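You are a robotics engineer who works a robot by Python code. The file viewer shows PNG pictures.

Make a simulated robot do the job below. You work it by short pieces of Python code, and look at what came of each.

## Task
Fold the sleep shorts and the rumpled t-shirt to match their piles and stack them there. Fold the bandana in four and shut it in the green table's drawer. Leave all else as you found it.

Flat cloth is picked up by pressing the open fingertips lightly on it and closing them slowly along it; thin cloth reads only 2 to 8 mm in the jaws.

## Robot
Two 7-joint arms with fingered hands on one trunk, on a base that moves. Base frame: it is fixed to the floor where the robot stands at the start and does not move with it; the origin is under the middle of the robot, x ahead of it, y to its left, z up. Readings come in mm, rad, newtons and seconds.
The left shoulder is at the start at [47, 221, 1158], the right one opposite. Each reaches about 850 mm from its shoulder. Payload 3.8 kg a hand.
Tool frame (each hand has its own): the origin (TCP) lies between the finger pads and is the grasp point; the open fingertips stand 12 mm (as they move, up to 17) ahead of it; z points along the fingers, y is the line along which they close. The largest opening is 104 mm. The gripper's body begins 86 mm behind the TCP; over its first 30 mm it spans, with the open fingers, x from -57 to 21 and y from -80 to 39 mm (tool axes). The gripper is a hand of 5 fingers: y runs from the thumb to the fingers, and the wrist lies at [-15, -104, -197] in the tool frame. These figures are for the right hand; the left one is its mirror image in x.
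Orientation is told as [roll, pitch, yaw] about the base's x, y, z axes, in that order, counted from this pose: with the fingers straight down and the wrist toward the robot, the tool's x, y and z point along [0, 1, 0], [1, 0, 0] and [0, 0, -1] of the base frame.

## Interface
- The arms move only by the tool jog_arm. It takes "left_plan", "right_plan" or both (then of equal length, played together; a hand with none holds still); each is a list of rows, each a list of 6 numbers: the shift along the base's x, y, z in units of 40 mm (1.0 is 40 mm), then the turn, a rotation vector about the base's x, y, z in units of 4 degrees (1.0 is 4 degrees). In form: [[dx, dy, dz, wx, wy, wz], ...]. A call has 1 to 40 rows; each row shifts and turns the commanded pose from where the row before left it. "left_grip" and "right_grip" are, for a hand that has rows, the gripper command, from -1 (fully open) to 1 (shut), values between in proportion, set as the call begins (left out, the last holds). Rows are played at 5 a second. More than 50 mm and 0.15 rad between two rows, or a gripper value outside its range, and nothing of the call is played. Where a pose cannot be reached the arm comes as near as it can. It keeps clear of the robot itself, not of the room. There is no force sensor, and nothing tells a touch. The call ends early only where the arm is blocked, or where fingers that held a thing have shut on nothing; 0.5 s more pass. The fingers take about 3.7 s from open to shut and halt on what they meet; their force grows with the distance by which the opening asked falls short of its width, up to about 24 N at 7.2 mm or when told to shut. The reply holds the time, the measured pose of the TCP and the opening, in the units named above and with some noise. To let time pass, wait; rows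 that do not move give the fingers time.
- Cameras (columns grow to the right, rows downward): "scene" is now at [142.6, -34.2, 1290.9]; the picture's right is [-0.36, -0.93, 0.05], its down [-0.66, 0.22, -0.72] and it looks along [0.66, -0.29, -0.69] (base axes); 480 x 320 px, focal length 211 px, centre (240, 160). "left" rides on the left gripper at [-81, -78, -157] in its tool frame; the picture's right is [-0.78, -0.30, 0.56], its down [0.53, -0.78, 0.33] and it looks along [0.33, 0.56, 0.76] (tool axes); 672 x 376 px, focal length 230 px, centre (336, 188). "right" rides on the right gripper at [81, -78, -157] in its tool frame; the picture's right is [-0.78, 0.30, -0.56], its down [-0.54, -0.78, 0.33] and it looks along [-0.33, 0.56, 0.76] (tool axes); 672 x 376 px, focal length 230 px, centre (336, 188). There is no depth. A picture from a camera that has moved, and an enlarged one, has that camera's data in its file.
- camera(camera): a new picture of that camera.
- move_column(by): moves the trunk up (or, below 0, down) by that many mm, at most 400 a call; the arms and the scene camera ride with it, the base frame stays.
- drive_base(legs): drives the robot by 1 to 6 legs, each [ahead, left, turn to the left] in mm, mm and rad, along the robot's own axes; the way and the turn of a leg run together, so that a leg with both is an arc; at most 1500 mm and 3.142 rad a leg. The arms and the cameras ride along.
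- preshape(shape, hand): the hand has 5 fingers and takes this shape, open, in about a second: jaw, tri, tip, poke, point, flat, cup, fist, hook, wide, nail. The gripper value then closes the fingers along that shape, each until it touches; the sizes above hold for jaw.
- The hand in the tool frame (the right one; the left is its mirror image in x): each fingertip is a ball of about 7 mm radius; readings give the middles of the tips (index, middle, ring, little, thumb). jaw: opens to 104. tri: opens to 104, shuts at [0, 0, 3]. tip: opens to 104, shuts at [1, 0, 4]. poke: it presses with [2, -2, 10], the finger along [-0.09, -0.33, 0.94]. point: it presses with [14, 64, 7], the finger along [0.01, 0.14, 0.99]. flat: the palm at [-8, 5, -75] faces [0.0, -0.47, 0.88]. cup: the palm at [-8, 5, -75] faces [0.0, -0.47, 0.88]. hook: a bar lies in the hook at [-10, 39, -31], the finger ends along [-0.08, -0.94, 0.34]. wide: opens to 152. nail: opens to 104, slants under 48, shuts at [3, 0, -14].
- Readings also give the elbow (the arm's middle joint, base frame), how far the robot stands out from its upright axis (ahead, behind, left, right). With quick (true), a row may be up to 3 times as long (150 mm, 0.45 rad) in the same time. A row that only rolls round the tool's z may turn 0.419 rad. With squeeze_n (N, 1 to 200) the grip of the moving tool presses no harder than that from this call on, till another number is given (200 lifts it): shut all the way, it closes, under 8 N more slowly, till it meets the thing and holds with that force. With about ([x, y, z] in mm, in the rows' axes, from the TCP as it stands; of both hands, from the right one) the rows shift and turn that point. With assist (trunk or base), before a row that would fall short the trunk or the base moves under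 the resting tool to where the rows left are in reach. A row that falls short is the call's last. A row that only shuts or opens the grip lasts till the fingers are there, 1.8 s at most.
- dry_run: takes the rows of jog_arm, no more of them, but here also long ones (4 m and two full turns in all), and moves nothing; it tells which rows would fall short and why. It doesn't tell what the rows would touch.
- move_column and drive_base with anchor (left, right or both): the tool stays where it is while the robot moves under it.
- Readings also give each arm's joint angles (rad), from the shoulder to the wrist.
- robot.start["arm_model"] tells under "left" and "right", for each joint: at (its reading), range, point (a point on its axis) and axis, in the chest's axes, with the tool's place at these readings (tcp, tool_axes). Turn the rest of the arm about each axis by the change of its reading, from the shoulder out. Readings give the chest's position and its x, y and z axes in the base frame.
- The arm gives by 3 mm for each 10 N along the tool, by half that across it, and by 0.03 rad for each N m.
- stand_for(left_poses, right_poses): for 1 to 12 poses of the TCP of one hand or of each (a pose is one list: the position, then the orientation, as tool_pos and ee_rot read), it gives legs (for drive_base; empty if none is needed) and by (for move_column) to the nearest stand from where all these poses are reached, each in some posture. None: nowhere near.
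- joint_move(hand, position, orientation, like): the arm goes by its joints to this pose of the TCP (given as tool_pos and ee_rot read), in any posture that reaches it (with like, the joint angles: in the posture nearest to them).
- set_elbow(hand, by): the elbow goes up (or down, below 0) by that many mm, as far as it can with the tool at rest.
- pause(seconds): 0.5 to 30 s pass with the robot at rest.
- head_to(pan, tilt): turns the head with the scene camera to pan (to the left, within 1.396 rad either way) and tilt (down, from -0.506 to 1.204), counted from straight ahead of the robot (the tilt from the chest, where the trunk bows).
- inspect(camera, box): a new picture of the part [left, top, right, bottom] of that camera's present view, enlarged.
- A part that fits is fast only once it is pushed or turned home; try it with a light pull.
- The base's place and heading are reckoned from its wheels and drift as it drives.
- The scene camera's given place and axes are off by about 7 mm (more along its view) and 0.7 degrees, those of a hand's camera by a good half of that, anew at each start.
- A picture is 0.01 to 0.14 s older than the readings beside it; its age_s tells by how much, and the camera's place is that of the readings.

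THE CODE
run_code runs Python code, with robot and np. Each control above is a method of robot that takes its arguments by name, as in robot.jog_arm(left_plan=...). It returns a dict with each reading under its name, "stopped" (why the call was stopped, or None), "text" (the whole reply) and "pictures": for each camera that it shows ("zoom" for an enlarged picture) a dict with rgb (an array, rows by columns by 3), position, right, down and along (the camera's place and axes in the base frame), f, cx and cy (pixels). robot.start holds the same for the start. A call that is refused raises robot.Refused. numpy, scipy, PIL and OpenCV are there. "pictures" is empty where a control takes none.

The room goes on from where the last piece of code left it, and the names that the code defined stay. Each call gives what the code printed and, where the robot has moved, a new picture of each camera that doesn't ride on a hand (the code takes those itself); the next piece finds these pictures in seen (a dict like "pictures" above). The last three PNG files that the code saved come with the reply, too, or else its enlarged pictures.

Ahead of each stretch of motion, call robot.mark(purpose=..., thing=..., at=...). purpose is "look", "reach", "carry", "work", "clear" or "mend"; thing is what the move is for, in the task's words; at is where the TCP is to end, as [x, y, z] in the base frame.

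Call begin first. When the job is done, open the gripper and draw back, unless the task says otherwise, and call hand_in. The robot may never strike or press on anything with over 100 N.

Request:
begin()

```text
The code runs in /workdir/runs/start0.
time: 0.0
left_tool_pos: [497.8, 118.4, 907.8]
left_ee_rot: [0.0, -0.006, 0.005]
left_grip_width: 103.7
left_shape: jaw
left_fingertips: [[-5.1, 58.2, 3.0], [11.2, 58.2, 4.6], [28.0, 60.6, 0.2], [43.1, 56.7, -18.5], [0.3, -59.2, 1.9]]
left_joint angles: [1.14, 0.833, -1.134, 2.105, 0.66, -1.482, 1.138]
left_elbow: [237.1, 419.0, 1054.0]
right_tool_pos: [508.4, -306.5, 898.4]
right_ee_rot: [0.007, -0.002, 0.002]
right_grip_width: 103.7
right_shape: jaw
right_fingertips: [[6.3, 57.9, 3.2], [-10.7, 58.4, 3.9], [-28.1, 58.5, -0.3], [-42.9, 57.2, -19.2], [-0.3, -59.6, 1.7]]
right_joint angles: [0.607, 1.227, -0.538, 2.04, -2.248, 1.152, -2.454]
right_elbow: [121.1, -491.2, 1069.9]
trunk travel left (down, up): [-235.0, 221.0]
robot x, y, heading: [-2.8, -0.7, 0.004]
stands out: [580.0, 320.0, 490.0, 570.0]
chest position: [7.7, -0.0, 1162.9]
chest axes: [[0.9916, 0.0, -0.1292], [0.0, 1.0, 0.0], [0.1292, 0.0, 0.9916]]
head pan, tilt: [-0.372, 0.639]
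at 0 s; pictures: scene
```

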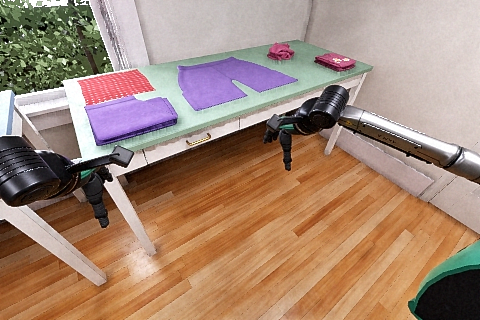

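```python
print(robot.start.keys())
for k,v in robot.start.items():
    if k not in ('pictures','text'): print(k,v)
p=robot.start['pictures']['scene']
print({k:v for k,v in p.items() if k!='rgb'})
r=robot.inspect(camera='scene',box=[50,40,230,160])
r=robot.inspect(camera='scene',box=[160,30,320,137])
r=robot.inspect(camera='scene',box=[255,25,375,105])
print(r['text'])
```

```text
dict_keys(['stopped', 'text', 'time', 'left_tool_pos', 'left_ee_rot', 'left_grip_width', 'left_shape', 'left_fingertips', 'left_joint angles', 'left_elbow', 'right_tool_pos', 'right_ee_rot', 'right_grip_width', 'right_shape', 'right_fingertips', 'right_joint angles', 'right_elbow', 'trunk travel left (down, up)', 'robot x, y, heading', 'stands out', 'chest position', 'chest axes', 'head pan, tilt', 'pictures', 'arm_model'])
stopped None
time 0.0
left_tool_pos [497.8, 118.4, 907.8]
left_ee_rot [0.0, -0.006, 0.005]
left_grip_width 103.7
left_shape jaw
left_fingertips [[-5.1, 58.2, 3.0], [11.2, 58.2, 4.6], [28.0, 60.6, 0.2], [43.1, 56.7, -18.5], [0.3, -59.2, 1.9]]
left_joint angles [1.14, 0.833, -1.134, 2.105, 0.66, -1.482, 1.138]
left_elbow [237.1, 419.0, 1054.0]
right_tool_pos [508.4, -306.5, 898.4]
right_ee_rot [0.007, -0.002, 0.002]
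right_grip_width 103.7
right_shape jaw
right_fingertips [[6.3, 57.9, 3.2], [-10.7, 58.4, 3.9], [-28.1, 58.5, -0.3], [-42.9, 57.2, -19.2], [-0.3, -59.6, 1.7]]
right_joint angles [0.607, 1.227, -0.538, 2.04, -2.248, 1.152, -2.454]
right_elbow [121.1, -491.2, 1069.9]
trunk travel left (down, up) [-235.0, 221.0]
robot x, y, heading [-2.8, -0.7, 0.004]
stands out [580.0, 320.0, 490.0, 570.0]
chest position [7.7, -0.0, 1162.9]
chest axes [[0.9916, 0.0, -0.1292], [0.0, 1.0, 0.0], [0.1292, 0.0, 0.9916]]
head pan, tilt [-0.372, 0.639]
arm_model {'left': {'at': [1.13987, 0.83252, -1.13429, 2.10487, 0.65956, -1.48231, 1.13726], 'range': [[-1.15192, 2.96706], [-0.40143, 2.56563], [-2.56563, 2.56563], [0.03491, 2.51327], [-2.86234, 2.86234], [-2.00713, 2.00713], [-3.00197, 3.00197]], 'point': [[39.7, 152.1, 0.2], [39.7, 221.1, 0.2], [93.3, 285.9, -24.4], [241.6, 419.1, -78.7], [307.2, 334.1, -59.9], [388.6, 133.0, -8.0], [427.3, 133.2, -47.0]], 'axis': [[0.0, -1.0, 0.0], [0.4175, 0.0, 0.9087], [-0.6116, -0.7396, 0.281], [-0.0942, -0.2846, -0.954], [-0.3648, 0.9015, -0.2329], [-0.6421, -0.4247, -0.6383], [-0.7039, -0.0033, 0.7103]], 'slides': [False, False, False, False, False, False, False], 'tcp': [518.7, 118.6, -189.3], 'tool_axes': [[-0.0059, 1.0, -0.0012], [0.9909, 0.006, 0.1347], [0.1347, -0.0004, -0.9909]]}, 'right': {'at': [0.60703, 1.22732, -0.53809, 2.04099, -2.24746, 1.15157, -2.45446], 'range': [[-1.15192, 2.96706], [-0.40143, 2.56563], [-2.56563, 2.56563], [0.03491, 2.51327], [-2.86234, 2.86234], [-2.00713, 2.00713], [-3.00197, 3.00197]], 'point': [[39.7, -152.0, 0.2], [39.7, -221.1, 0.2], [56.5, -303.5, -24.0], [124.8, -490.9, -77.7], [225.6, -452.5, -61.9], [401.2, -323.0, -15.3], [439.7, -322.7, -54.5]], 'axis': [[0.0, -1.0, 0.0], [-0.8213, 0.0, -0.5705], [0.1921, -0.9416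, -0.2765], [-0.0404, -0.2891, 0.9564], [0.787, 0.5805, 0.2087], [-0.4547, 0.7745, -0.4397], [0.7012, 0.0069, -0.7129]], 'slides': [False, False, False, False, False, False, False], 'tcp': [530.5, -306.4, -197.1], 'tool_axes': [[-0.0032, 1.0, 0.0065], [0.9914, 0.0023, 0.1309], [0.1309, 0.0069, -0.9914]]}}
{'position': array([ 142.6,  -34.2, 1290.9]), 'right': array([-0.3607, -0.9315,  0.047 ]), 'down': array([-0.655 ,  0.2172, -0.7238]), 'along': array([ 0.664 , -0.2918, -0.6884]), 'f': 210.9, 'cx': 240.0, 'cy': 160.0, 'age_s': 0.037}
4.00 times; it has an f, cx and cy of its own
at 0 s; pictures: 002_zoom.png, 003_zoom.png, 004_zoom.png
```

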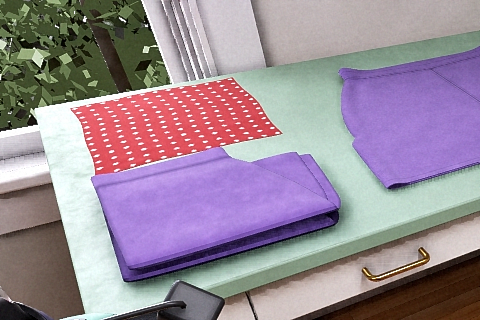

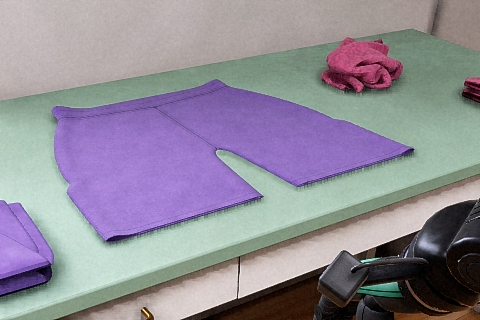

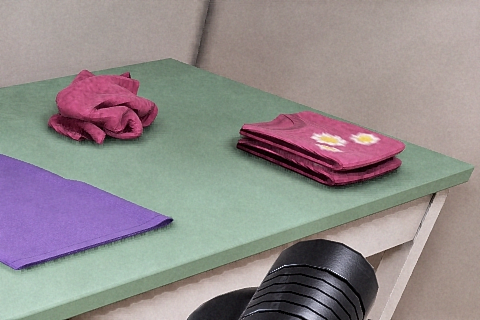

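```python
from PIL import Image
import cv2
def save(p,name,scale=1):
    im=Image.fromarray(np.asarray(p['rgb']).astype(np.uint8))
    if scale!=1: im=im.resize((int(im.width*scale),int(im.height*scale)),Image.LANCZOS)
    im.save(name)
def cam(c):
    r=robot.camera(camera=c); return r['pictures'][c]
def zoom(c,box):
    r=robot.inspect(camera=c,box=list(box)); return r['pictures']['zoom']
def ray(p,u,v):
    d=np.array(p['along'])+np.array(p['right'])*(u-p['cx'])/p['f']+np.array(p['down'])*(v-p['cy'])/p['f']
    return np.array(p['position'],float),d/np.linalg.norm(d)
def onz(p,u,v,z):
    o,d=ray(p,u,v); t=(z-o[2])/d[2]; return o+t*d
def proj(p,X):
    d=np.array(X,float)-np.array(p['position']); w=d@p['along']
    return np.array([p['cx']+p['f']*(d@p['right'])/w,p['cy']+p['f']*(d@p['down'])/w])
def tri(*obs):
    A=np.zeros((3,3));b=np.zeros(3)
    for p,u,v in obs:
        o,d=ray(p,u,v);M=np.eye(3)-np.outer(d,d);A+=M;b+=M@o
    X=np.linalg.solve(A,b)
    return X,[float(np.linalg.norm(proj(p,X)-[u,v])) for p,u,v in obs]
np.set_printoptions(precision=1,suppress=True)
S0=cam('scene');L0=cam('left');R0=cam('right')
save(S0,'s.png',2.5);save(L0,'l.png',1.5);save(R0,'r.png',1.5)
for p in (L0,R0): print({k:(np.round(v,3).tolist()) for k,v in p.items() if k!='rgb'})
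```

```text
{'position': [419.6, 37.3, 1064.2], 'right': [-0.288, -0.779, -0.557], 'down': [-0.779, 0.529, -0.337], 'along': [0.558, 0.337, -0.759], 'f': 229.5, 'cx': 336.0, 'cy': 188.0, 'age_s': 0.044}
{'position': [429.3, -228.4, 1056.0], 'right': [0.298, -0.779, 0.552], 'down': [-0.775, -0.535, -0.337], 'along': [0.558, -0.328, -0.762], 'f': 229.5, 'cx': 336.0, 'cy': 188.0, 'age_s': 0.034}
at 0 s; pictures: s.png, l.png, r.png
```

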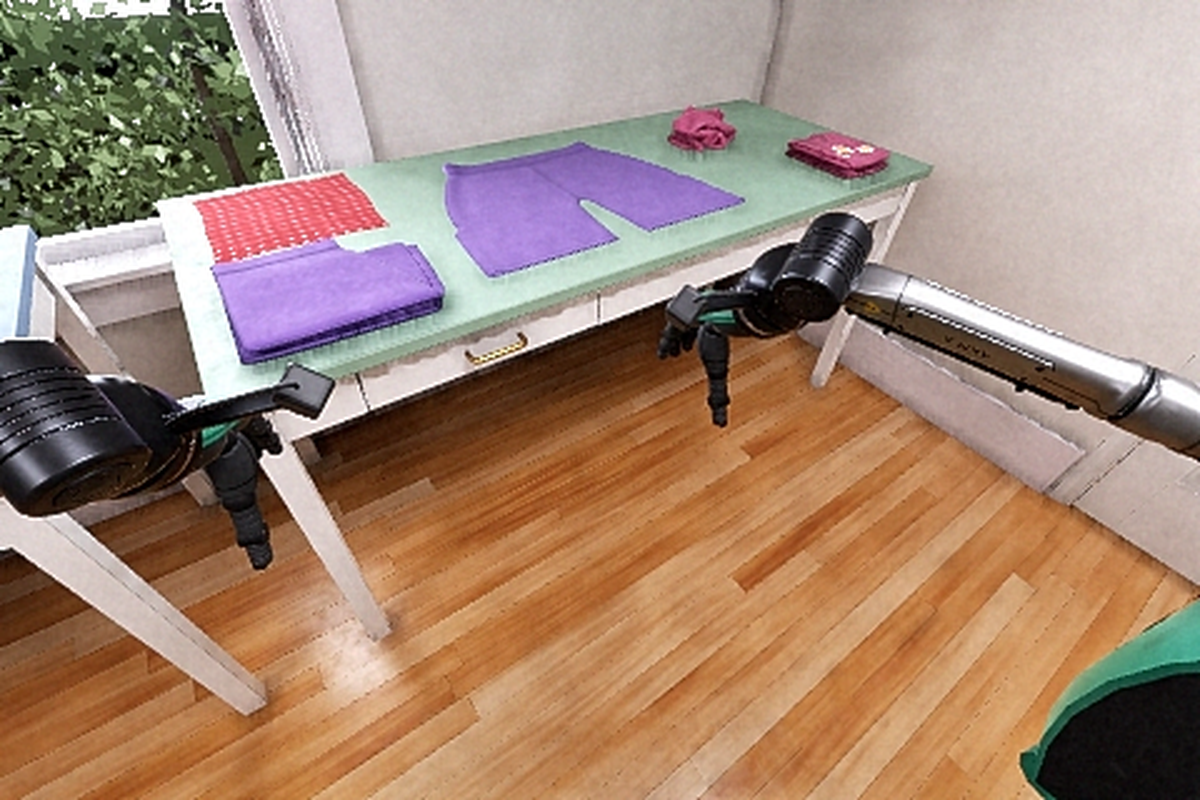

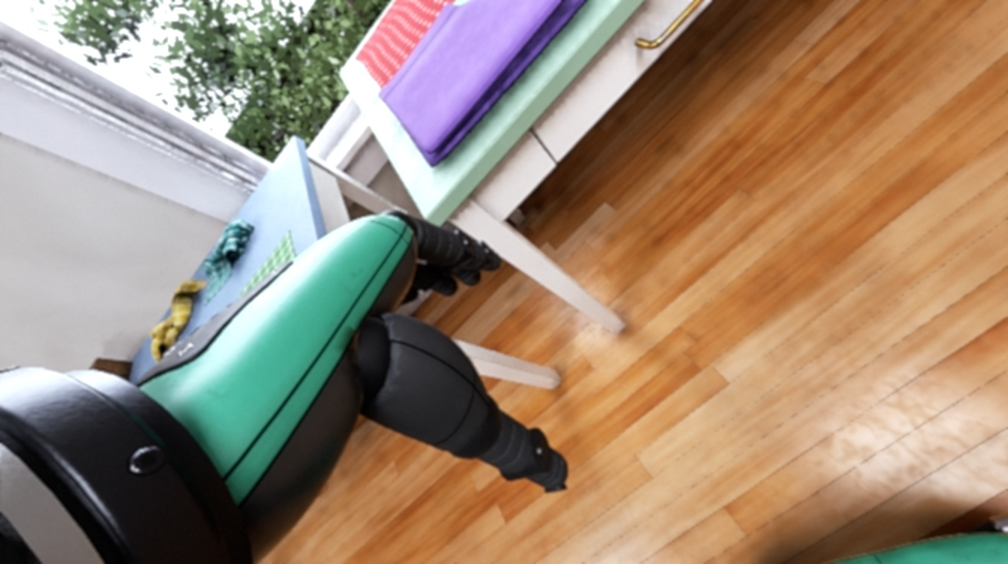

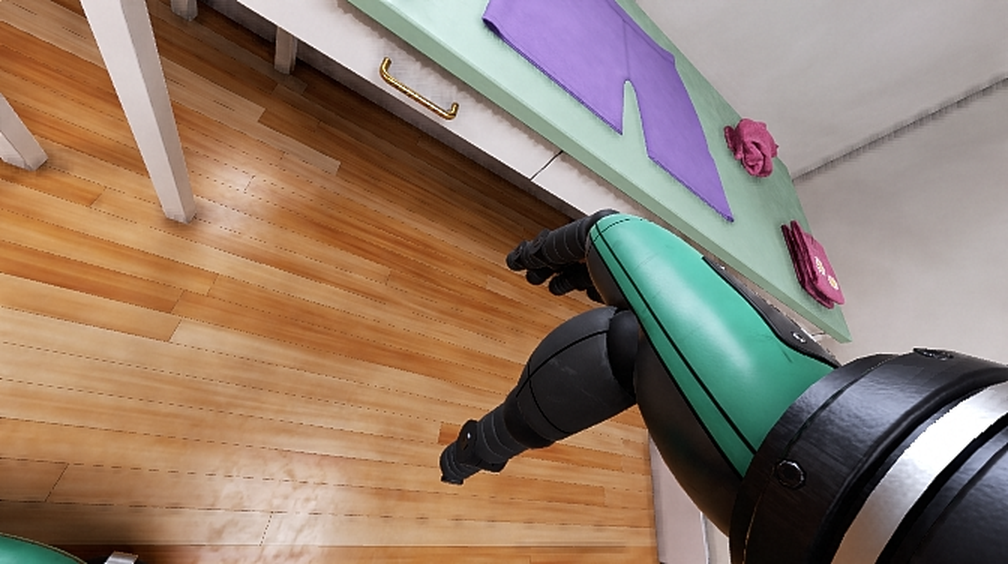

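```python
def T(s,r=None,l=None):
    obs=[(S0,s[0]/2.5,s[1]/2.5)]
    if r: obs.append((R0,r[0]/1.5,r[1]/1.5))
    if l: obs.append((L0,l[0]/1.5,l[1]/1.5))
    return tri(*obs)
print('hemL',T((490,277),(483,19)))
print('hemLi',T((618,240),(622,134)))
print('hemRi',T((645,231),(648,156)))
print('hemR',T((745,201),(733,221)))
print('crotch',T((582,201),(628,80)))
print('tabFR',T((934,166),(849,334)))
print('tabBL',T((156,202),None,(341,72)))
print('pile corner',T((243,364),None,(432,165)))
print('handle L root',T((467,355),(387,60),(639,42)))
print('handle R root',T((521,336),(456,105)))
print('drawer L top',T((357,375),None,(531,130)))
print('drawer L bot',T((369,411),None,(556,163)))
print('drawer R bot',T((598,323),(531,180)))
print('leg foot',T((380,638),(182,222),(620,332)))
```

```text
hemL (array([ 956.5, -169. ,  806.5]), [0.30109060468124277, 0.6880036552972016])
hemLi (array([1097.1, -472.5,  767.4]), [0.26270436566091426, 0.47063300441964007])
hemRi (array([1156.8, -568.8,  747.7]), [0.7369707582257047, 1.2756040046132957])
hemR (array([1125.6, -805.1,  799.1]), [1.2105717860766096, 2.1047715186500096])
crotch (array([1262.5, -448.1,  784.7]), [0.18680896969896704, 0.3453545363070264])
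tabFR (array([ 1225.1, -1499.8,   782.1]), [0.823203763572567, 1.337334939486314])
tabBL (array([1374.6,  366.6,  828.3]), [3.970206807461158, 4.395580923930685])
pile corner (array([780.1, 175.4, 845.6]), [2.46900680528927, 4.009462304200669])
handle L root (array([ 842.6, -104.5,  741.9]), [1.3867307942109814, 1.9883264885958782, 3.2155878115683514])
handle R root (array([ 885.3, -200.5,  724.6]), [0.09089668019748323, 0.21538730738620668])
drawer L top (array([720.2,  51.4, 839.3]), [0.41788086711296935, 0.8710476636365749])
drawer L bot (array([735.8,  53.1, 765.3]), [1.25941756126261, 2.549728345427763])
drawer R bot (array([ 952.2, -376. ,  663.8]), [1.0980550325792204, 2.0807494288598836])
leg foot (array([794.2, 205.3, -11.4]), [1.0329615535931458, 0.6633102593634356, 0.9707436579902611])
at 0 s; pictures: none, as the robot has not moved
```

```python
for z in (760,790,820):
  print(z)
  for n,(u,v) in dict(BL=(156,202),BR=(746,100),FR=(934,166),F1=(345,364),F2=(800,207),left=(204,395),hemL=(490,277),hemR=(745,201),wL=(444,165),wR=(583,142),shirt=(702,148),pile=(840,175),bandBL=(192,203),bandBR=(343,173),bandFR=(388,226),sp1=(243,364),sp2=(443,308)).items():
    print('  ',n,onz(S0,u/2.5,v/2.5,z))
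for n,(u,v) in dict(legFL=(380,638),legFR=(818,388),blueleg=(255,712),wall1=(1090,505),wall2=(850,365),).items():
    print('  ',n,onz(S0,u/2.5,v/2.5,0))
```

```text
760
   BL [1555.2  444.2  760. ]
   BR [ 2029.7 -1390.6   760. ]
   FR [ 1285.3 -1573.5   760. ]
   F1 [851.2  81.2 760. ]
   F2 [1146.4 -982.7  760. ]
   left [839.6 266.3 760. ]
   hemL [1037.3 -182.8  760. ]
   hemR [1214.2 -865.5  760. ]
   wL [1628.4 -192.2  760. ]
   wR [1717.8 -616.2  760. ]
   shirt [1587.5 -951.2  760. ]
   pile [ 1297.9 -1232.7   760. ]
   bandBL [1530.6  372.3  760. ]
   bandBR [1632.7   57.1  760. ]
   bandFR [1304.5  -21.7  760. ]
   sp1 [896.8 222.3 760. ]
   sp2 [958.8 -82.4 760. ]
790
   BL [1475.3  417.2  790. ]
   BR [ 1923.1 -1313.9   790. ]
   FR [ 1220.7 -1486.6   790. ]
   F1 [811.1  74.7 790. ]
   F2 [1089.7 -929.1  790. ]
   left [800.2 249.3 790. ]
   hemL [ 986.7 -174.4  790. ]
   hemR [1153.7 -818.6  790. ]
   wL [1544.5 -183.3  790. ]
   wR [1628.8 -583.3  790. ]
   shirt [1505.8 -899.4  790. ]
   pile [ 1232.6 -1165.    790. ]
   bandBL [1452.2  349.3  790. ]
   bandBR [1548.5   51.9  790. ]
   bandFR [1238.8  -22.4  790. ]
   sp1 [854.2 207.8 790. ]
   sp2 [912.7 -79.7 790. ]
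820
   BL [1395.5  390.1  820. ]
   BR [ 1816.4 -1237.3   820. ]
   FR [ 1156.2 -1399.6   820. ]
   F1 [771.1  68.2 820. ]
   F2 [1033.  -875.5  820. ]
   left [760.8 232.3 820. ]
   hemL [ 936.2 -166.   820. ]
   hemR [1093.1 -771.6  820. ]
   wL [1460.5 -174.3  820. ]
   wR [1539.8 -550.4  820. ]
   shirt [1424.2 -847.6  820. ]
   pile [ 1167.3 -1097.3   820. ]
   bandBL [1373.8  326.4  820. ]
   bandBR [1464.3   46.8  820. ]
   bandFR [1173.2  -23.1  820. ]
   sp1 [811.6 193.3 820. ]
   sp2 [866.6 -77.  820. ]
   legFL [789.9 209.    0. ]
   legFR [ 1190.7 -1383.3    -0. ]
   blueleg [719.1 467.8   0. ]
   wall1 [  467.2 -1857.5    -0. ]
   wall2 [ 1263.  -1596.3     0. ]
at 0 s; pictures: none, as the robot has not moved
```

```python
def zsave(c,box,name,scale=2):
    p=zoom(c,box); save(p,name,scale); return p
Zp=zsave('scene',[78,82,186,154],'a.png')
Zs=zsave('scene',[296,32,376,85],'b.png')
Zr=zsave('right',[470,60,582,220],'c.png')
print(Zr['rgb'].shape)
```

```text
(376, 672, 3)
at 0 s; pictures: a.png, b.png, c.png
```

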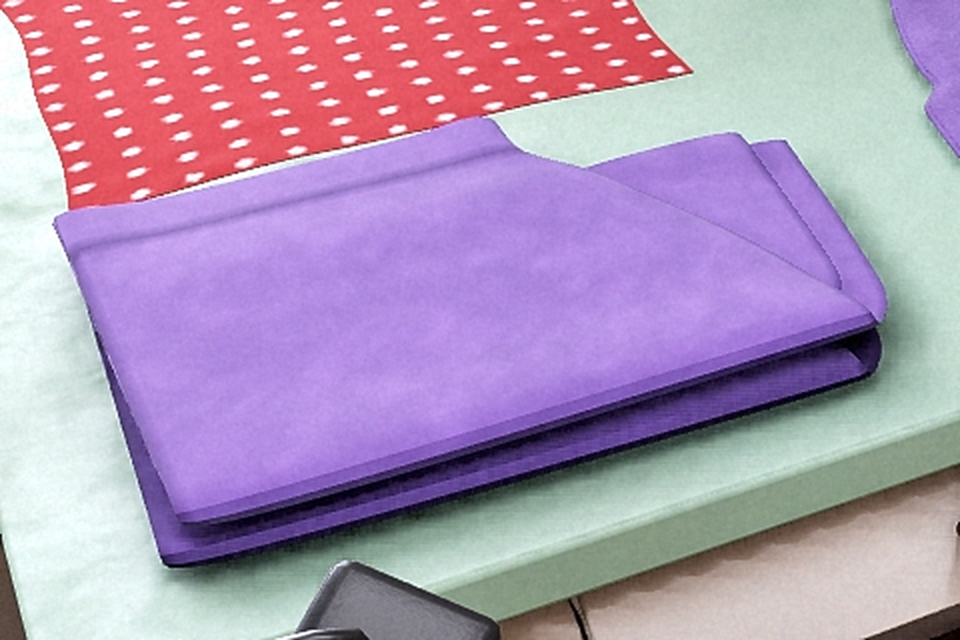

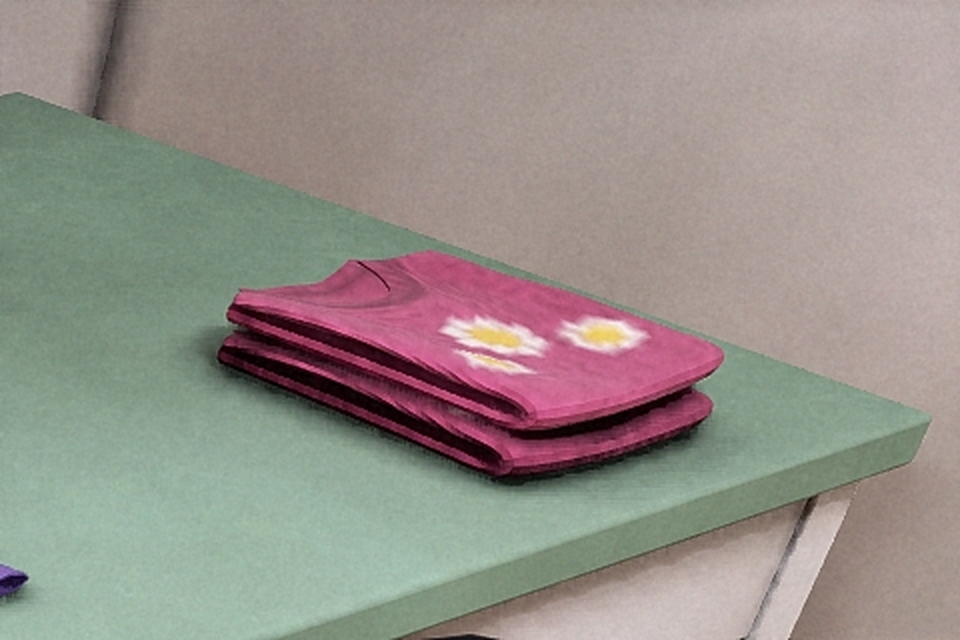

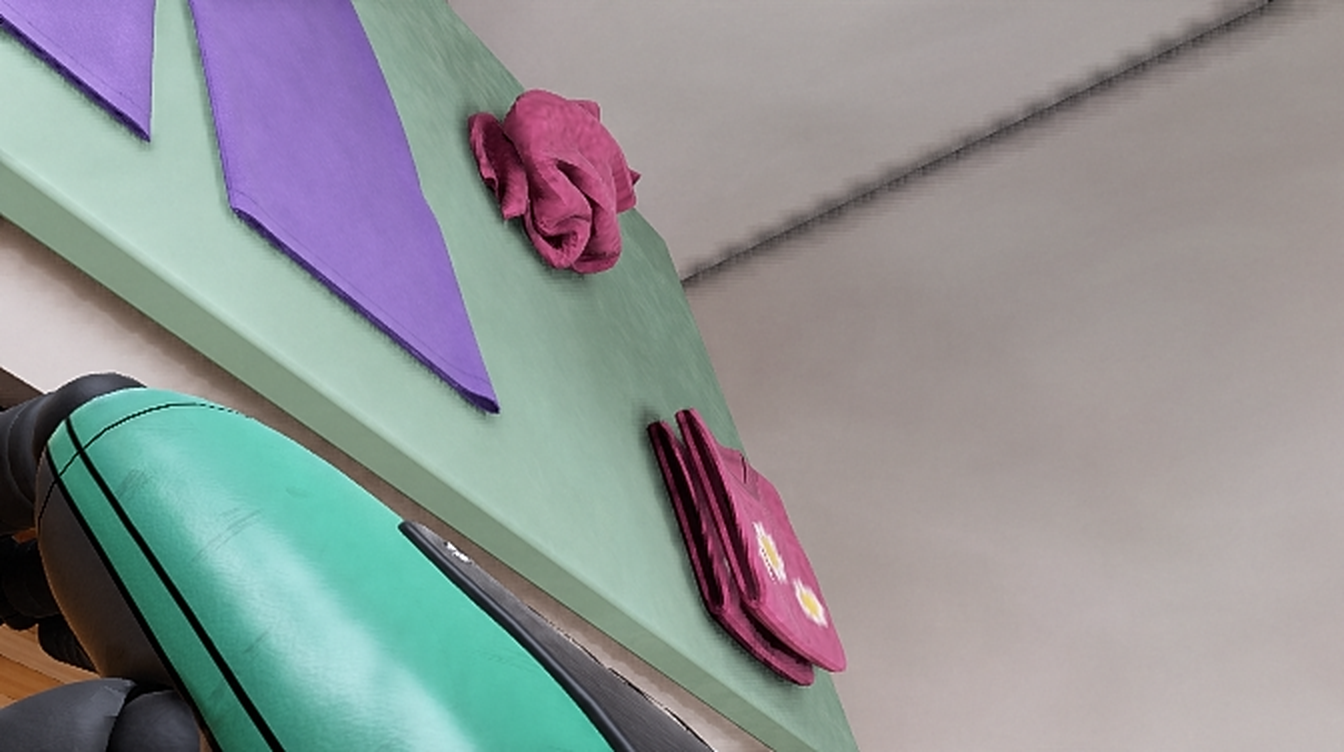

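```python
for z in (200,300,400,600,800):
    print(z,onz(L0,900/1.5,548/1.5,z),onz(L0,1000/1.5,532/1.5,z),onz(R0,10/1.5,537/1.5,z),onz(R0,120/1.5,555/1.5,z))
TH=0.247
U=np.array([np.cos(TH),np.sin(TH),0]);V=np.array([-np.sin(TH),np.cos(TH),0])
def W(u,v,z): return U*u+V*v+np.array([0,0,z])
def UV(X): return np.array([X@U,X@V,X[2]])
def pose(u,v,z,yaw=0,pitch=0,roll=0): return [*W(u,v,z).tolist(),roll,pitch,yaw+TH]
print(robot.stand_for(left_poses=[pose(1400,-560,805)])['text'])
print(robot.stand_for(left_poses=[pose(1400,-560,805),pose(920,-420,805)])['text'])
print(robot.dry_run(left_plan=[[5,2,-2,0,0,0],[2,0,0,0,0,0],[2,0,0,0,0,0],[2,0,0,0,0,0]])['text'])
```

```text
200 [224.5 -40.8 200. ] [ 217.6 -154.4  200. ] [219.4 -41.9 200. ] [ 227.5 -167.9  200. ]
300 [247.1 -31.8 300. ] [ 241.  -132.3  300. ] [243.9 -63.7 300. ] [ 251.1 -174.9  300. ]
400 [269.7 -22.7 400. ] [ 264.4 -110.1  400. ] [268.4 -85.5 400. ] [ 274.6 -182.   400. ]
600 [314.8  -4.6 600. ] [311.1 -65.7 600. ] [ 317.5 -129.1  600. ] [ 321.8 -196.2  600. ]
800 [360.   13.4 800. ] [357.9 -21.3 800. ] [ 366.5 -172.6  800. ] [ 368.9 -210.3  800. ]
legs: [[675.0, -300.0, 0.0], [0.0, 0.0, -1.047]]
by: -100.0
legs: [[675.0, -600.0, 0.0], [0.0, 0.0, -0.524]]
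by: -200.0
left hand would fall short: row 2, 3, 4 (row 2: the arm is stretched; short by 16.0 mm and 0.0 rad; no clear posture reaches the last pose from here; it does with the base 200.0 mm ahead and 0.0 to the left and the trunk moved by -150.0; with assist the robot looks for a place from which the rows are in reach)
left fingertips at the last pose, as now bent (base frame): [[996.0, 193.0, 825.0], [997.0, 210.0, 824.0], [997.0, 227.0, 828.0], [994.0, 242.0, 847.0], [879.0, 198.0, 826.0]]
at 0 s; pictures: scene
```

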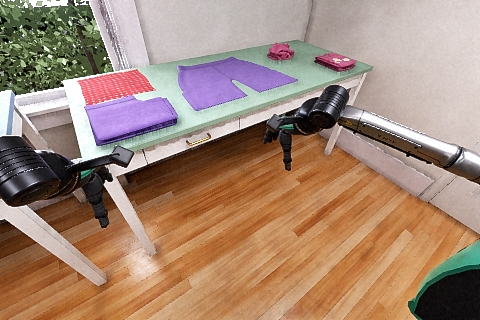

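```python
from scipy.spatial.transform import Rotation as Rot, Slerp
from scipy.optimize import least_squares
AM=robot.start['arm_model']
R00=np.array([[0,1,0],[1,0,0],[0,0,-1]],float).T
def rpy2R(e): return Rot.from_euler('xyz',e).as_matrix()@R00
def R2rpy(R): return Rot.from_matrix(R@R00.T).as_euler('xyz')
def rod(a,t):
    K=np.array([[0,-a[2],a[1]],[a[2],0,-a[0]],[-a[1],a[0],0]]); return np.eye(3)+np.sin(t)*K+(1-np.cos(t))*K@K
def fk(h,q,pts=False):
    m=AM[h];R=np.eye(3);t=np.zeros(3);P=[]
    for i in range(7):
        a=np.array(m['axis'][i]);a=a/np.linalg.norm(a);p=np.array(m['point'][i])
        P.append(R@p+t)
        Ri=rod(a,q[i]-m['at'][i]);t=t+R@(p-Ri@p);R=R@Ri
    out=(R@np.array(m['tcp'])+t,R@np.array(m['tool_axes']).T)
    return out+(P,) if pts else out
def ik(h,Pc,Rc,q0,margin=0.05):
    rg=np.array(AM[h]['range']);q0=np.clip(q0,rg[:,0]+margin+1e-3,rg[:,1]-margin-1e-3)
    def f(q):
        p,R=fk(h,q);return np.r_[p-Pc,200*Rot.from_matrix(R@Rc.T).as_rotvec(),1.0*(q-q0)]
    s=least_squares(f,q0,bounds=(rg[:,0]+margin,rg[:,1]-margin),max_nfev=60)
    return s.x,np.linalg.norm(s.fun[:3]),np.linalg.norm(s.fun[3:6])/200
ST=dict(robot.start)
def upd(r):
    for k,v in r.items():
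        if k!='pictures': ST[k]=v
    return r
def show(r=None):
    if r is not None and r.get('stopped'): print('STOPPED',r['stopped'])
    for h in('left','right'):
        print(h,'uvz',UV(np.array(ST[h+'_tool_pos'])),'rot',np.round(ST[h+'_ee_rot'],2).tolist(),'w',ST[h+'_grip_width'],'q',np.round(ST[h+'_joint angles'],2).tolist())
    b=ST['robot x, y, heading'];print('t',ST['time'],'base',b,'uv',UV(np.array([b[0],b[1],0])),'chest',ST['chest position'],'bow',round(float(np.arcsin(-ST['chest axes'][0][2])),3),'out',ST['stands out'])
show()
for h in ('left','right'):
    p,R,P=fk(h,AM[h]['at'],True); print(np.linalg.norm(P[3]-P[1]),np.linalg.norm(P[5]-P[3]),R.T@(P[5]-p))
    print(max(np.linalg.norm(fk(h,[0,0,0,e,0,0,0],True)[2][5]-fk(h,[0,0,0,e,0,0,0],True)[2][1]) for e in np.linspace(.035,1,20)))
# how far ahead with the trunk's help
for x in (750,800,850,900,950,1000):
    t=robot.dry_run(left_plan=[[(x-497.8)/40,(220-118.4)/40,(812-907.8)/40,0,0,0]])['text']; print(x,t.split('\n')[0])
```

```text
left uvz [511.6  -6.9 907.8] rot [0.0, -0.01, 0.0] w 103.7 q [1.14, 0.83, -1.13, 2.1, 0.66, -1.48, 1.14]
right uvz [ 418.  -421.5  898.4] rot [0.01, -0.0, 0.0] w 103.7 q [0.61, 1.23, -0.54, 2.04, -2.25, 1.15, -2.45]
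t 0.0 base [-2.8, -0.7, 0.004] uv [-2.9  0.   0. ] chest [7.7, -0.0, 1162.9] bow 0.13 out [580.0, 320.0, 490.0, 570.0]
293.5861372749061 329.33372132230863 [  15.  -104.4 -197.2]
622.92203179535
293.432206821269 329.3647370317593 [ -15.  -104.4 -197.3]
622.7969651734322
750 every row is in reach
800 left hand would fall short: row 1 (row 1: the arm is stretched; short by 43.0 mm and 0.0 rad; the last pose is in reach with the trunk moved by -200.0 mm; with assist the robot looks for a place from which the rows are in reach)
850 left hand would fall short: row 1 (row 1: the arm is stretched; short by 94.0 mm and 0.0 rad; the last pose is in reach with the trunk moved by -200.0 mm; with assist the robot looks for a place from which the rows are in reach)
900 left hand would fall short: row 1 (row 1: the arm is stretched; short by 144.0 mm and 0.0 rad; no clear posture reaches the last pose from here; it does with the base 200.0 mm ahead and 0.0 to the left; with assist the robot looks for a place from which the rows are in reach)
950 left hand would fall short: row 1 (row 1: the arm is stretched; short by 193.0 mm and 0.0 rad; no clear posture reaches the last pose from here; it does with the base 200.0 mm ahead and 0.0 to the left and the trunk moved by -150.0; with assist the robot looks for a place from which the rows are in reach)
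1000 left hand would fall short: row 1 (row 1: the arm is stretched; short by 243.0 mm and 0.0 rad; no clear posture reaches the last pose from here; it does with the base 300.0 mm ahead and 0.0 to the left; with assist the robot looks for a place from which the rows are in reach)
at 0 s; pictures: scene
```

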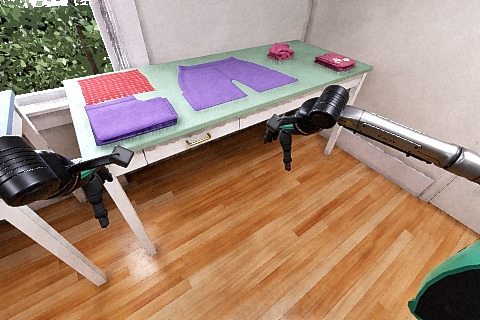

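```python
def leg_to(u,v,hd):
    x,y,h=ST['robot x, y, heading'];D=W(u,v,0)[:2]-[x,y]
    c,s=np.cos(h),np.sin(h);d=np.array([c*D[0]+s*D[1],-s*D[0]+c*D[1]]);t=TH+hd-h
    if abs(t)>1e-4:
        J=np.array([[np.sin(t),-(1-np.cos(t))],[1-np.cos(t),np.sin(t)]])/t; d=np.linalg.solve(J,d)
    return [float(d[0]),float(d[1]),float(t)]
robot.mark(purpose='reach',thing='sleep shorts',at=W(920,-430,810).tolist())
r=upd(robot.head_to(pan=0,tilt=0.8))
l=leg_to(380,-740,0);print(l)
r=upd(robot.drive_base(legs=[l]));show(r)
S1=cam('scene');L1=cam('left');R1=cam('right')
save(S1,'s.png',2.5);save(L1,'l.png',1.5);save(R1,'r.png',1.5)
print(S1['position'],S1['along'])
```

```text
[470.91093291727077, -689.8401920878599, 0.243]
left uvz [ 886.2 -614.   907.7] rot [0.0, -0.0, 0.25] w 103.7 q [1.14, 0.83, -1.13, 2.1, 0.66, -1.48, 1.14]
right uvz [  895.5 -1039.2   898.3] rot [0.01, -0.0, 0.25] w 103.7 q [0.61, 1.23, -0.54, 2.04, -2.25, 1.15, -2.45]
t 6.1 base [558.7, -612.0, 0.243] uv [ 392.1 -730.     0. ] chest [562.4, -612.2, 1162.9] bow 0.13 out [580.0, 390.0, 490.0, 570.0]
[ 690.9 -580.5 1276.7] [ 0.6  0.1 -0.8]
at 6 s; pictures: scene, s.png, l.png, r.png
```

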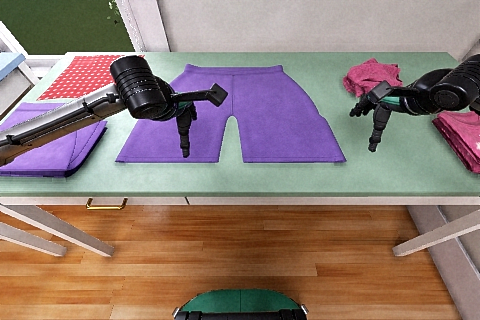

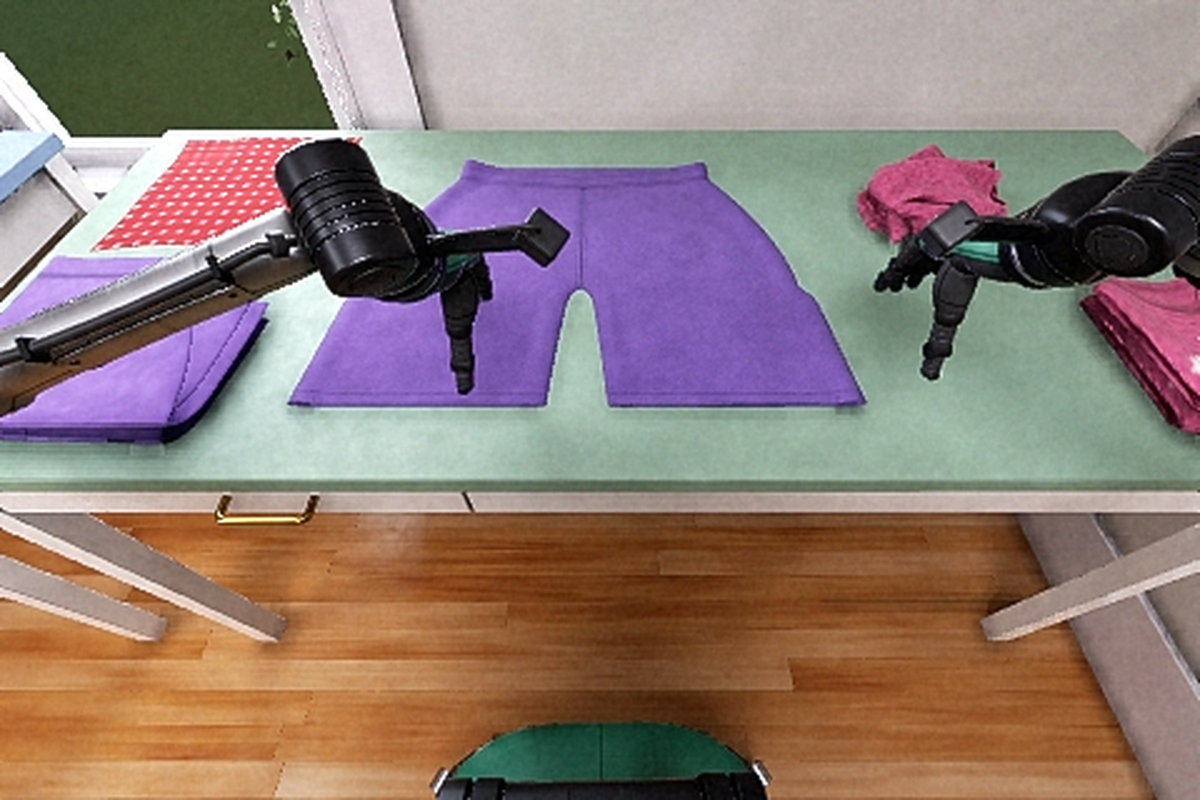

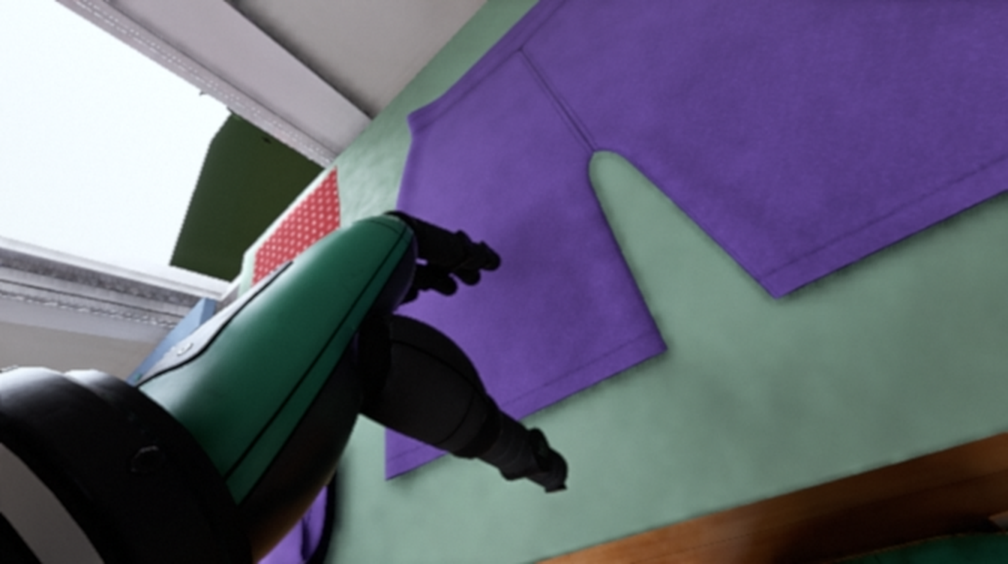

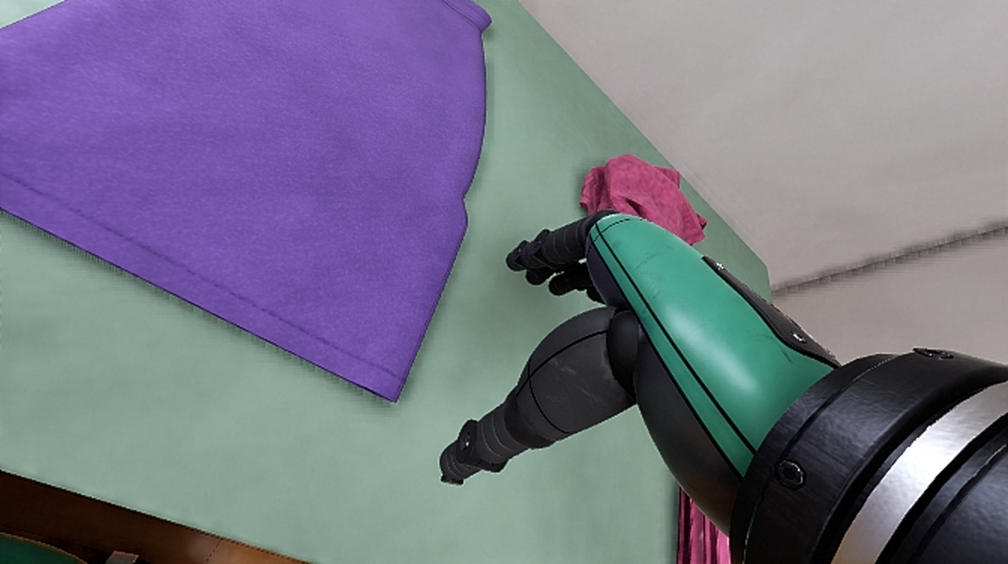

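```python
def T1(s,r=None,l=None):
    obs=[(S1,s[0]/2.5,s[1]/2.5)]
    if r: obs.append((R1,r[0]/1.5,r[1]/1.5))
    if l: obs.append((L1,l[0]/1.5,l[1]/1.5))
    X,e=tri(*obs);return UV(X),np.round(e,1)
print('hemL',T1((287,404),None,(386,480)))
print('hemLi',T1((546,405),None,(667,350)))
print('hemRi',T1((609,405),None,(777,298)))
print('crotch',T1((581,289),None,(600,150)))
print('wL',T1((467,159),None,(408,116)))
print('hemR',T1((866,403),(397,402)))
print('wR',T1((705,162),(492,22)))
print('notchR',T1((800,287),(463,198)))
print('tabBR',T1((1118,130),(766,264)))
for n,s in dict(hemL=(287,404),hemLi=(546,405),hemRi=(609,405),hemR=(866,403),crotch=(581,289),wL=(467,159),wR=(705,162),BL=(165,130),BR=(1118,130),F1=(0,481),F2=(1199,478),base=(600,722),blk=(600,778)).items():
    print(n,UV(onz(S1,s[0]/2.5,s[1]/2.5,800)))
# fingertips in the pictures as a check of the cameras
def tips(h):
    R=rpy2R(ST[h+'_ee_rot']);return np.array(ST[h+'_tool_pos'])+np.array(ST[h+'_fingertips'])@R.T
print('thumbs',proj(S1,tips('left')[4])*2.5,proj(S1,tips('right')[4])*2.5, proj(L1,tips('left')[4])*1.5,proj(L1,tips('left')[0])*1.5,proj(R1,tips('right')[4])*1.5,proj(R1,tips('right')[0])*1.5)
zsave('scene',[150,220,330,320],'a.png');zsave('scene',[325,45,415,105],'b.png')
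```

```text
hemL (array([ 880.4, -381.3,  800.2]), array([0.3, 0.5]))
hemLi (array([ 869.9, -676. ,  810.1]), array([0.8, 2.2]))
hemRi (array([ 866.2, -745. ,  816.2]), array([0.9, 3. ]))
crotch (array([ 995.3, -713.9,  869.6]), array([1.4, 3.9]))
wL (array([1400.1, -514.8,  803.4]), array([1.7, 3.1]))
hemR (array([  860.4, -1019.3,   823. ]), array([0.9, 2.2]))
wR (array([1383.7, -912.1,  796.9]), array([1.3, 2.6]))
notchR (array([1051.3, -994.5,  813.7]), array([1.1, 2.5]))
tabBR (array([ 1493.9, -1689.3,   793.9]), array([1.6, 2.1]))
hemL [ 879.7 -381.9  800. ]
hemLi [ 877.1 -672.6  800. ]
hemRi [ 876.7 -743.2  800. ]
hemR [  878.2 -1031.9   800. ]
crotch [1069.3 -708.5  800. ]
wL [1399.8 -507.5  800. ]
wR [1388.2 -913.9  800. ]
BL [1502.8   59.   800. ]
BR [ 1494.4 -1681.1   800. ]
F1 [ 784.2 -125.2  800. ]
F2 [  782.2 -1341.1   800. ]
base [ 572.4 -731.8  800. ]
blk [ 537.2 -731.6  800. ]
thumbs [468.1 381. ] [930. 378.] [547.  459.5] [488.4 263.4] [458.8 456.6] [516.6 260.3]
at 6 s; pictures: a.png, b.png
```

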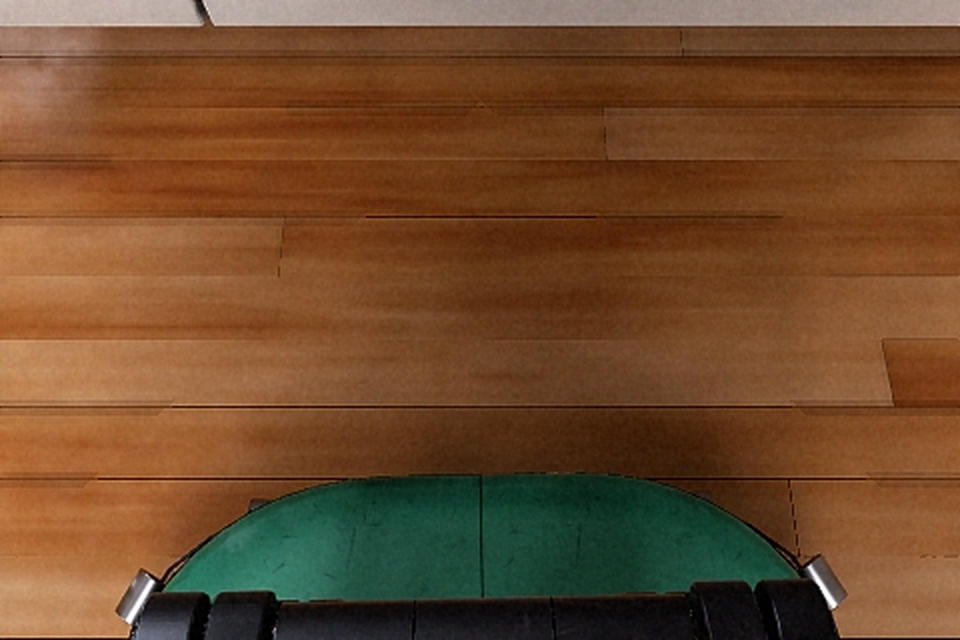

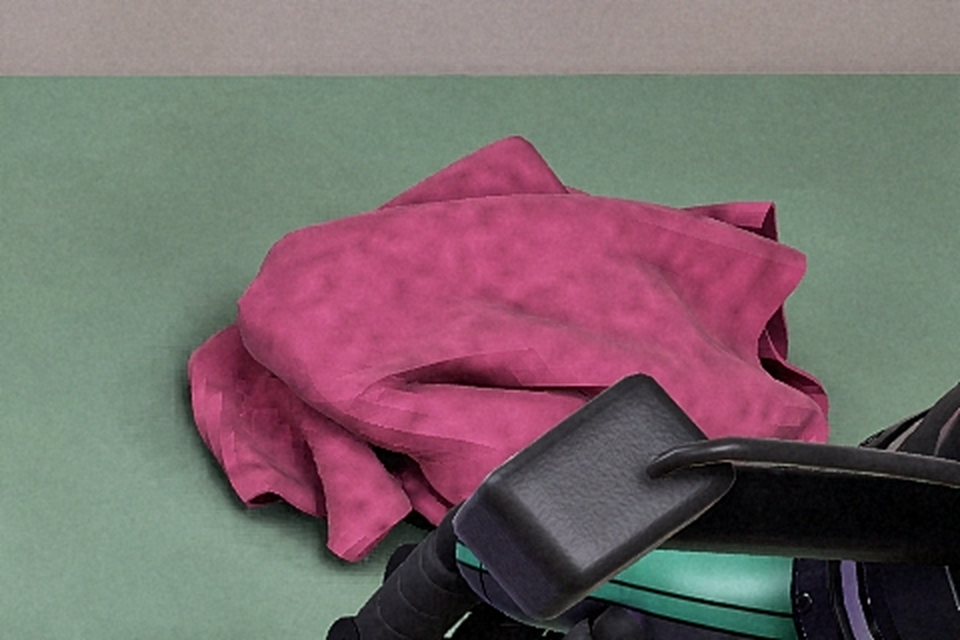

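```python
CORR={'scene':np.zeros(6),'left':np.zeros(6),'right':np.zeros(6)}
def fix(p,c=None,x=None):
    c=c or p['name'];x=CORR[c] if x is None else x
    raw=p.get('raw') or {k:np.array(p[k],float) for k in('position','right','down','along')}
    A=np.array([raw['right'],raw['down'],raw['along']]).T
    u_,_,vt=np.linalg.svd(A);A=u_@vt
    B=A@Rot.from_rotvec(x[3:]).as_matrix()
    q=dict(p);q.update(raw=raw,name=c,position=raw['position']+A@x[:3],right=B[:,0],down=B[:,1],along=B[:,2]);return q
def mosaic(c,k=3,box=None):
    p=cam(c);H,Wd=p['rgb'].shape[:2];tw,th=Wd/k,H/k
    big=cv2.resize(p['rgb'].astype(np.uint8),(Wd*k,H*k),interpolation=cv2.INTER_CUBIC)
    F=p['f']*k;CX=p['cx']*k;CY=p['cy']*k
    box=box or [0,0,Wd,H]
    nx=max(1,int(np.ceil((box[2]-box[0])/tw-1e-6)));ny=max(1,int(np.ceil((box[3]-box[1])/th-1e-6)))
    for j in range(ny):
        for i in range(nx):
            x0=min(box[0]+i*tw,Wd-tw);y0=min(box[1]+j*th,H-th)
            z=zoom(c,[x0,y0,x0+tw,y0+th]);s=F/z['f']
            A=np.array([p['right'],p['down'],p['along']]);Bz=np.array([z['right'],z['down'],z['along']])
            K1=np.array([[F,0,CX-.5],[0,F,CY-.5],[0,0,1]]);K2=np.array([[z['f'],0,z['cx']-.5],[0,z['f'],z['cy']-.5],[0,0,1]])
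            M=K1@np.linalg.inv(K2)
            w=cv2.warpPerspective(z['rgb'].astype(np.uint8),M,(Wd*k,H*k),borderMode=cv2.BORDER_REPLICATE)
            m=cv2.warpPerspective(np.ones(z['rgb'].shape[:2],np.uint8),M,(Wd*k,H*k),flags=cv2.INTER_NEAREST)>0
            big[m]=w[m]
    q=dict(p);q.update(rgb=big,f=F,cx=CX,cy=CY);return fix(q,c)
def ortho(p,ur,vr,z,s=1.0,name=None,grid=50,marks=()):
    # far is up, left is left
    us=np.arange(ur[1],ur[0],-s);vs=np.arange(vr[1],vr[0],-s)
    VV,UU=np.meshgrid(vs,us);X=UU[...,None]*U+VV[...,None]*V+np.array([0,0,z])-p['position']
    w=X@p['along'];w=np.where(w>1,w,1e-3)
    mx=(p['cx']+p['f']*(X@p['right'])/w-.5).astype(np.float32);my=(p['cy']+p['f']*(X@p['down'])/w-.5).astype(np.float32)
    im=cv2.remap(np.ascontiguousarray(p['rgb'].astype(np.uint8)),mx,my,cv2.INTER_LINEAR)
    if name:
        o=im.copy();g=im.copy()
        for u in range(int(np.ceil(ur[0]/grid))*grid,int(ur[1])+1,grid):
            y=int(round((ur[1]-u)/s));cv2.line(g,(0,y),(o.shape[1],y),(255,255,255),1)
        for v in range(int(np.ceil(vr[0]/grid))*grid,int(vr[1])+1,grid):
            x=int(round((vr[1]-v)/s));cv2.line(g,(x,0),(x,o.shape[0]),(255,255,255),1)
        o=cv2.addWeighted(o,.75,g,.25,0)
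        for u in range(int(np.ceil(ur[0]/grid))*grid,int(ur[1])+1,grid):
            cv2.putText(o,str(u),(2,int((ur[1]-u)/s)+4),0,.42,(255,255,0),1,cv2.LINE_AA)
        for v in range(int(np.ceil(vr[0]/grid))*grid,int(vr[1])+1,grid):
            if grid/s>45 or v%(2*grid)==0: cv2.putText(o,str(v),(int((vr[1]-v)/s)-20,12),0,.42,(255,255,0),1,cv2.LINE_AA)
        for m in marks: cv2.drawMarker(o,(int((vr[1]-m[1])/s),int((ur[1]-m[0])/s)),(0,255,255),cv2.MARKER_CROSS,12,1)
        Image.fromarray(o).save(name)
    return im
MS1=mosaic('scene',3);ML1=mosaic('left',2);MR1=mosaic('right',2)
save(MS1,'s.png');save(ML1,'l.png');save(MR1,'r.png')
```

```text
at 6 s; pictures: s.png, l.png, r.png
```

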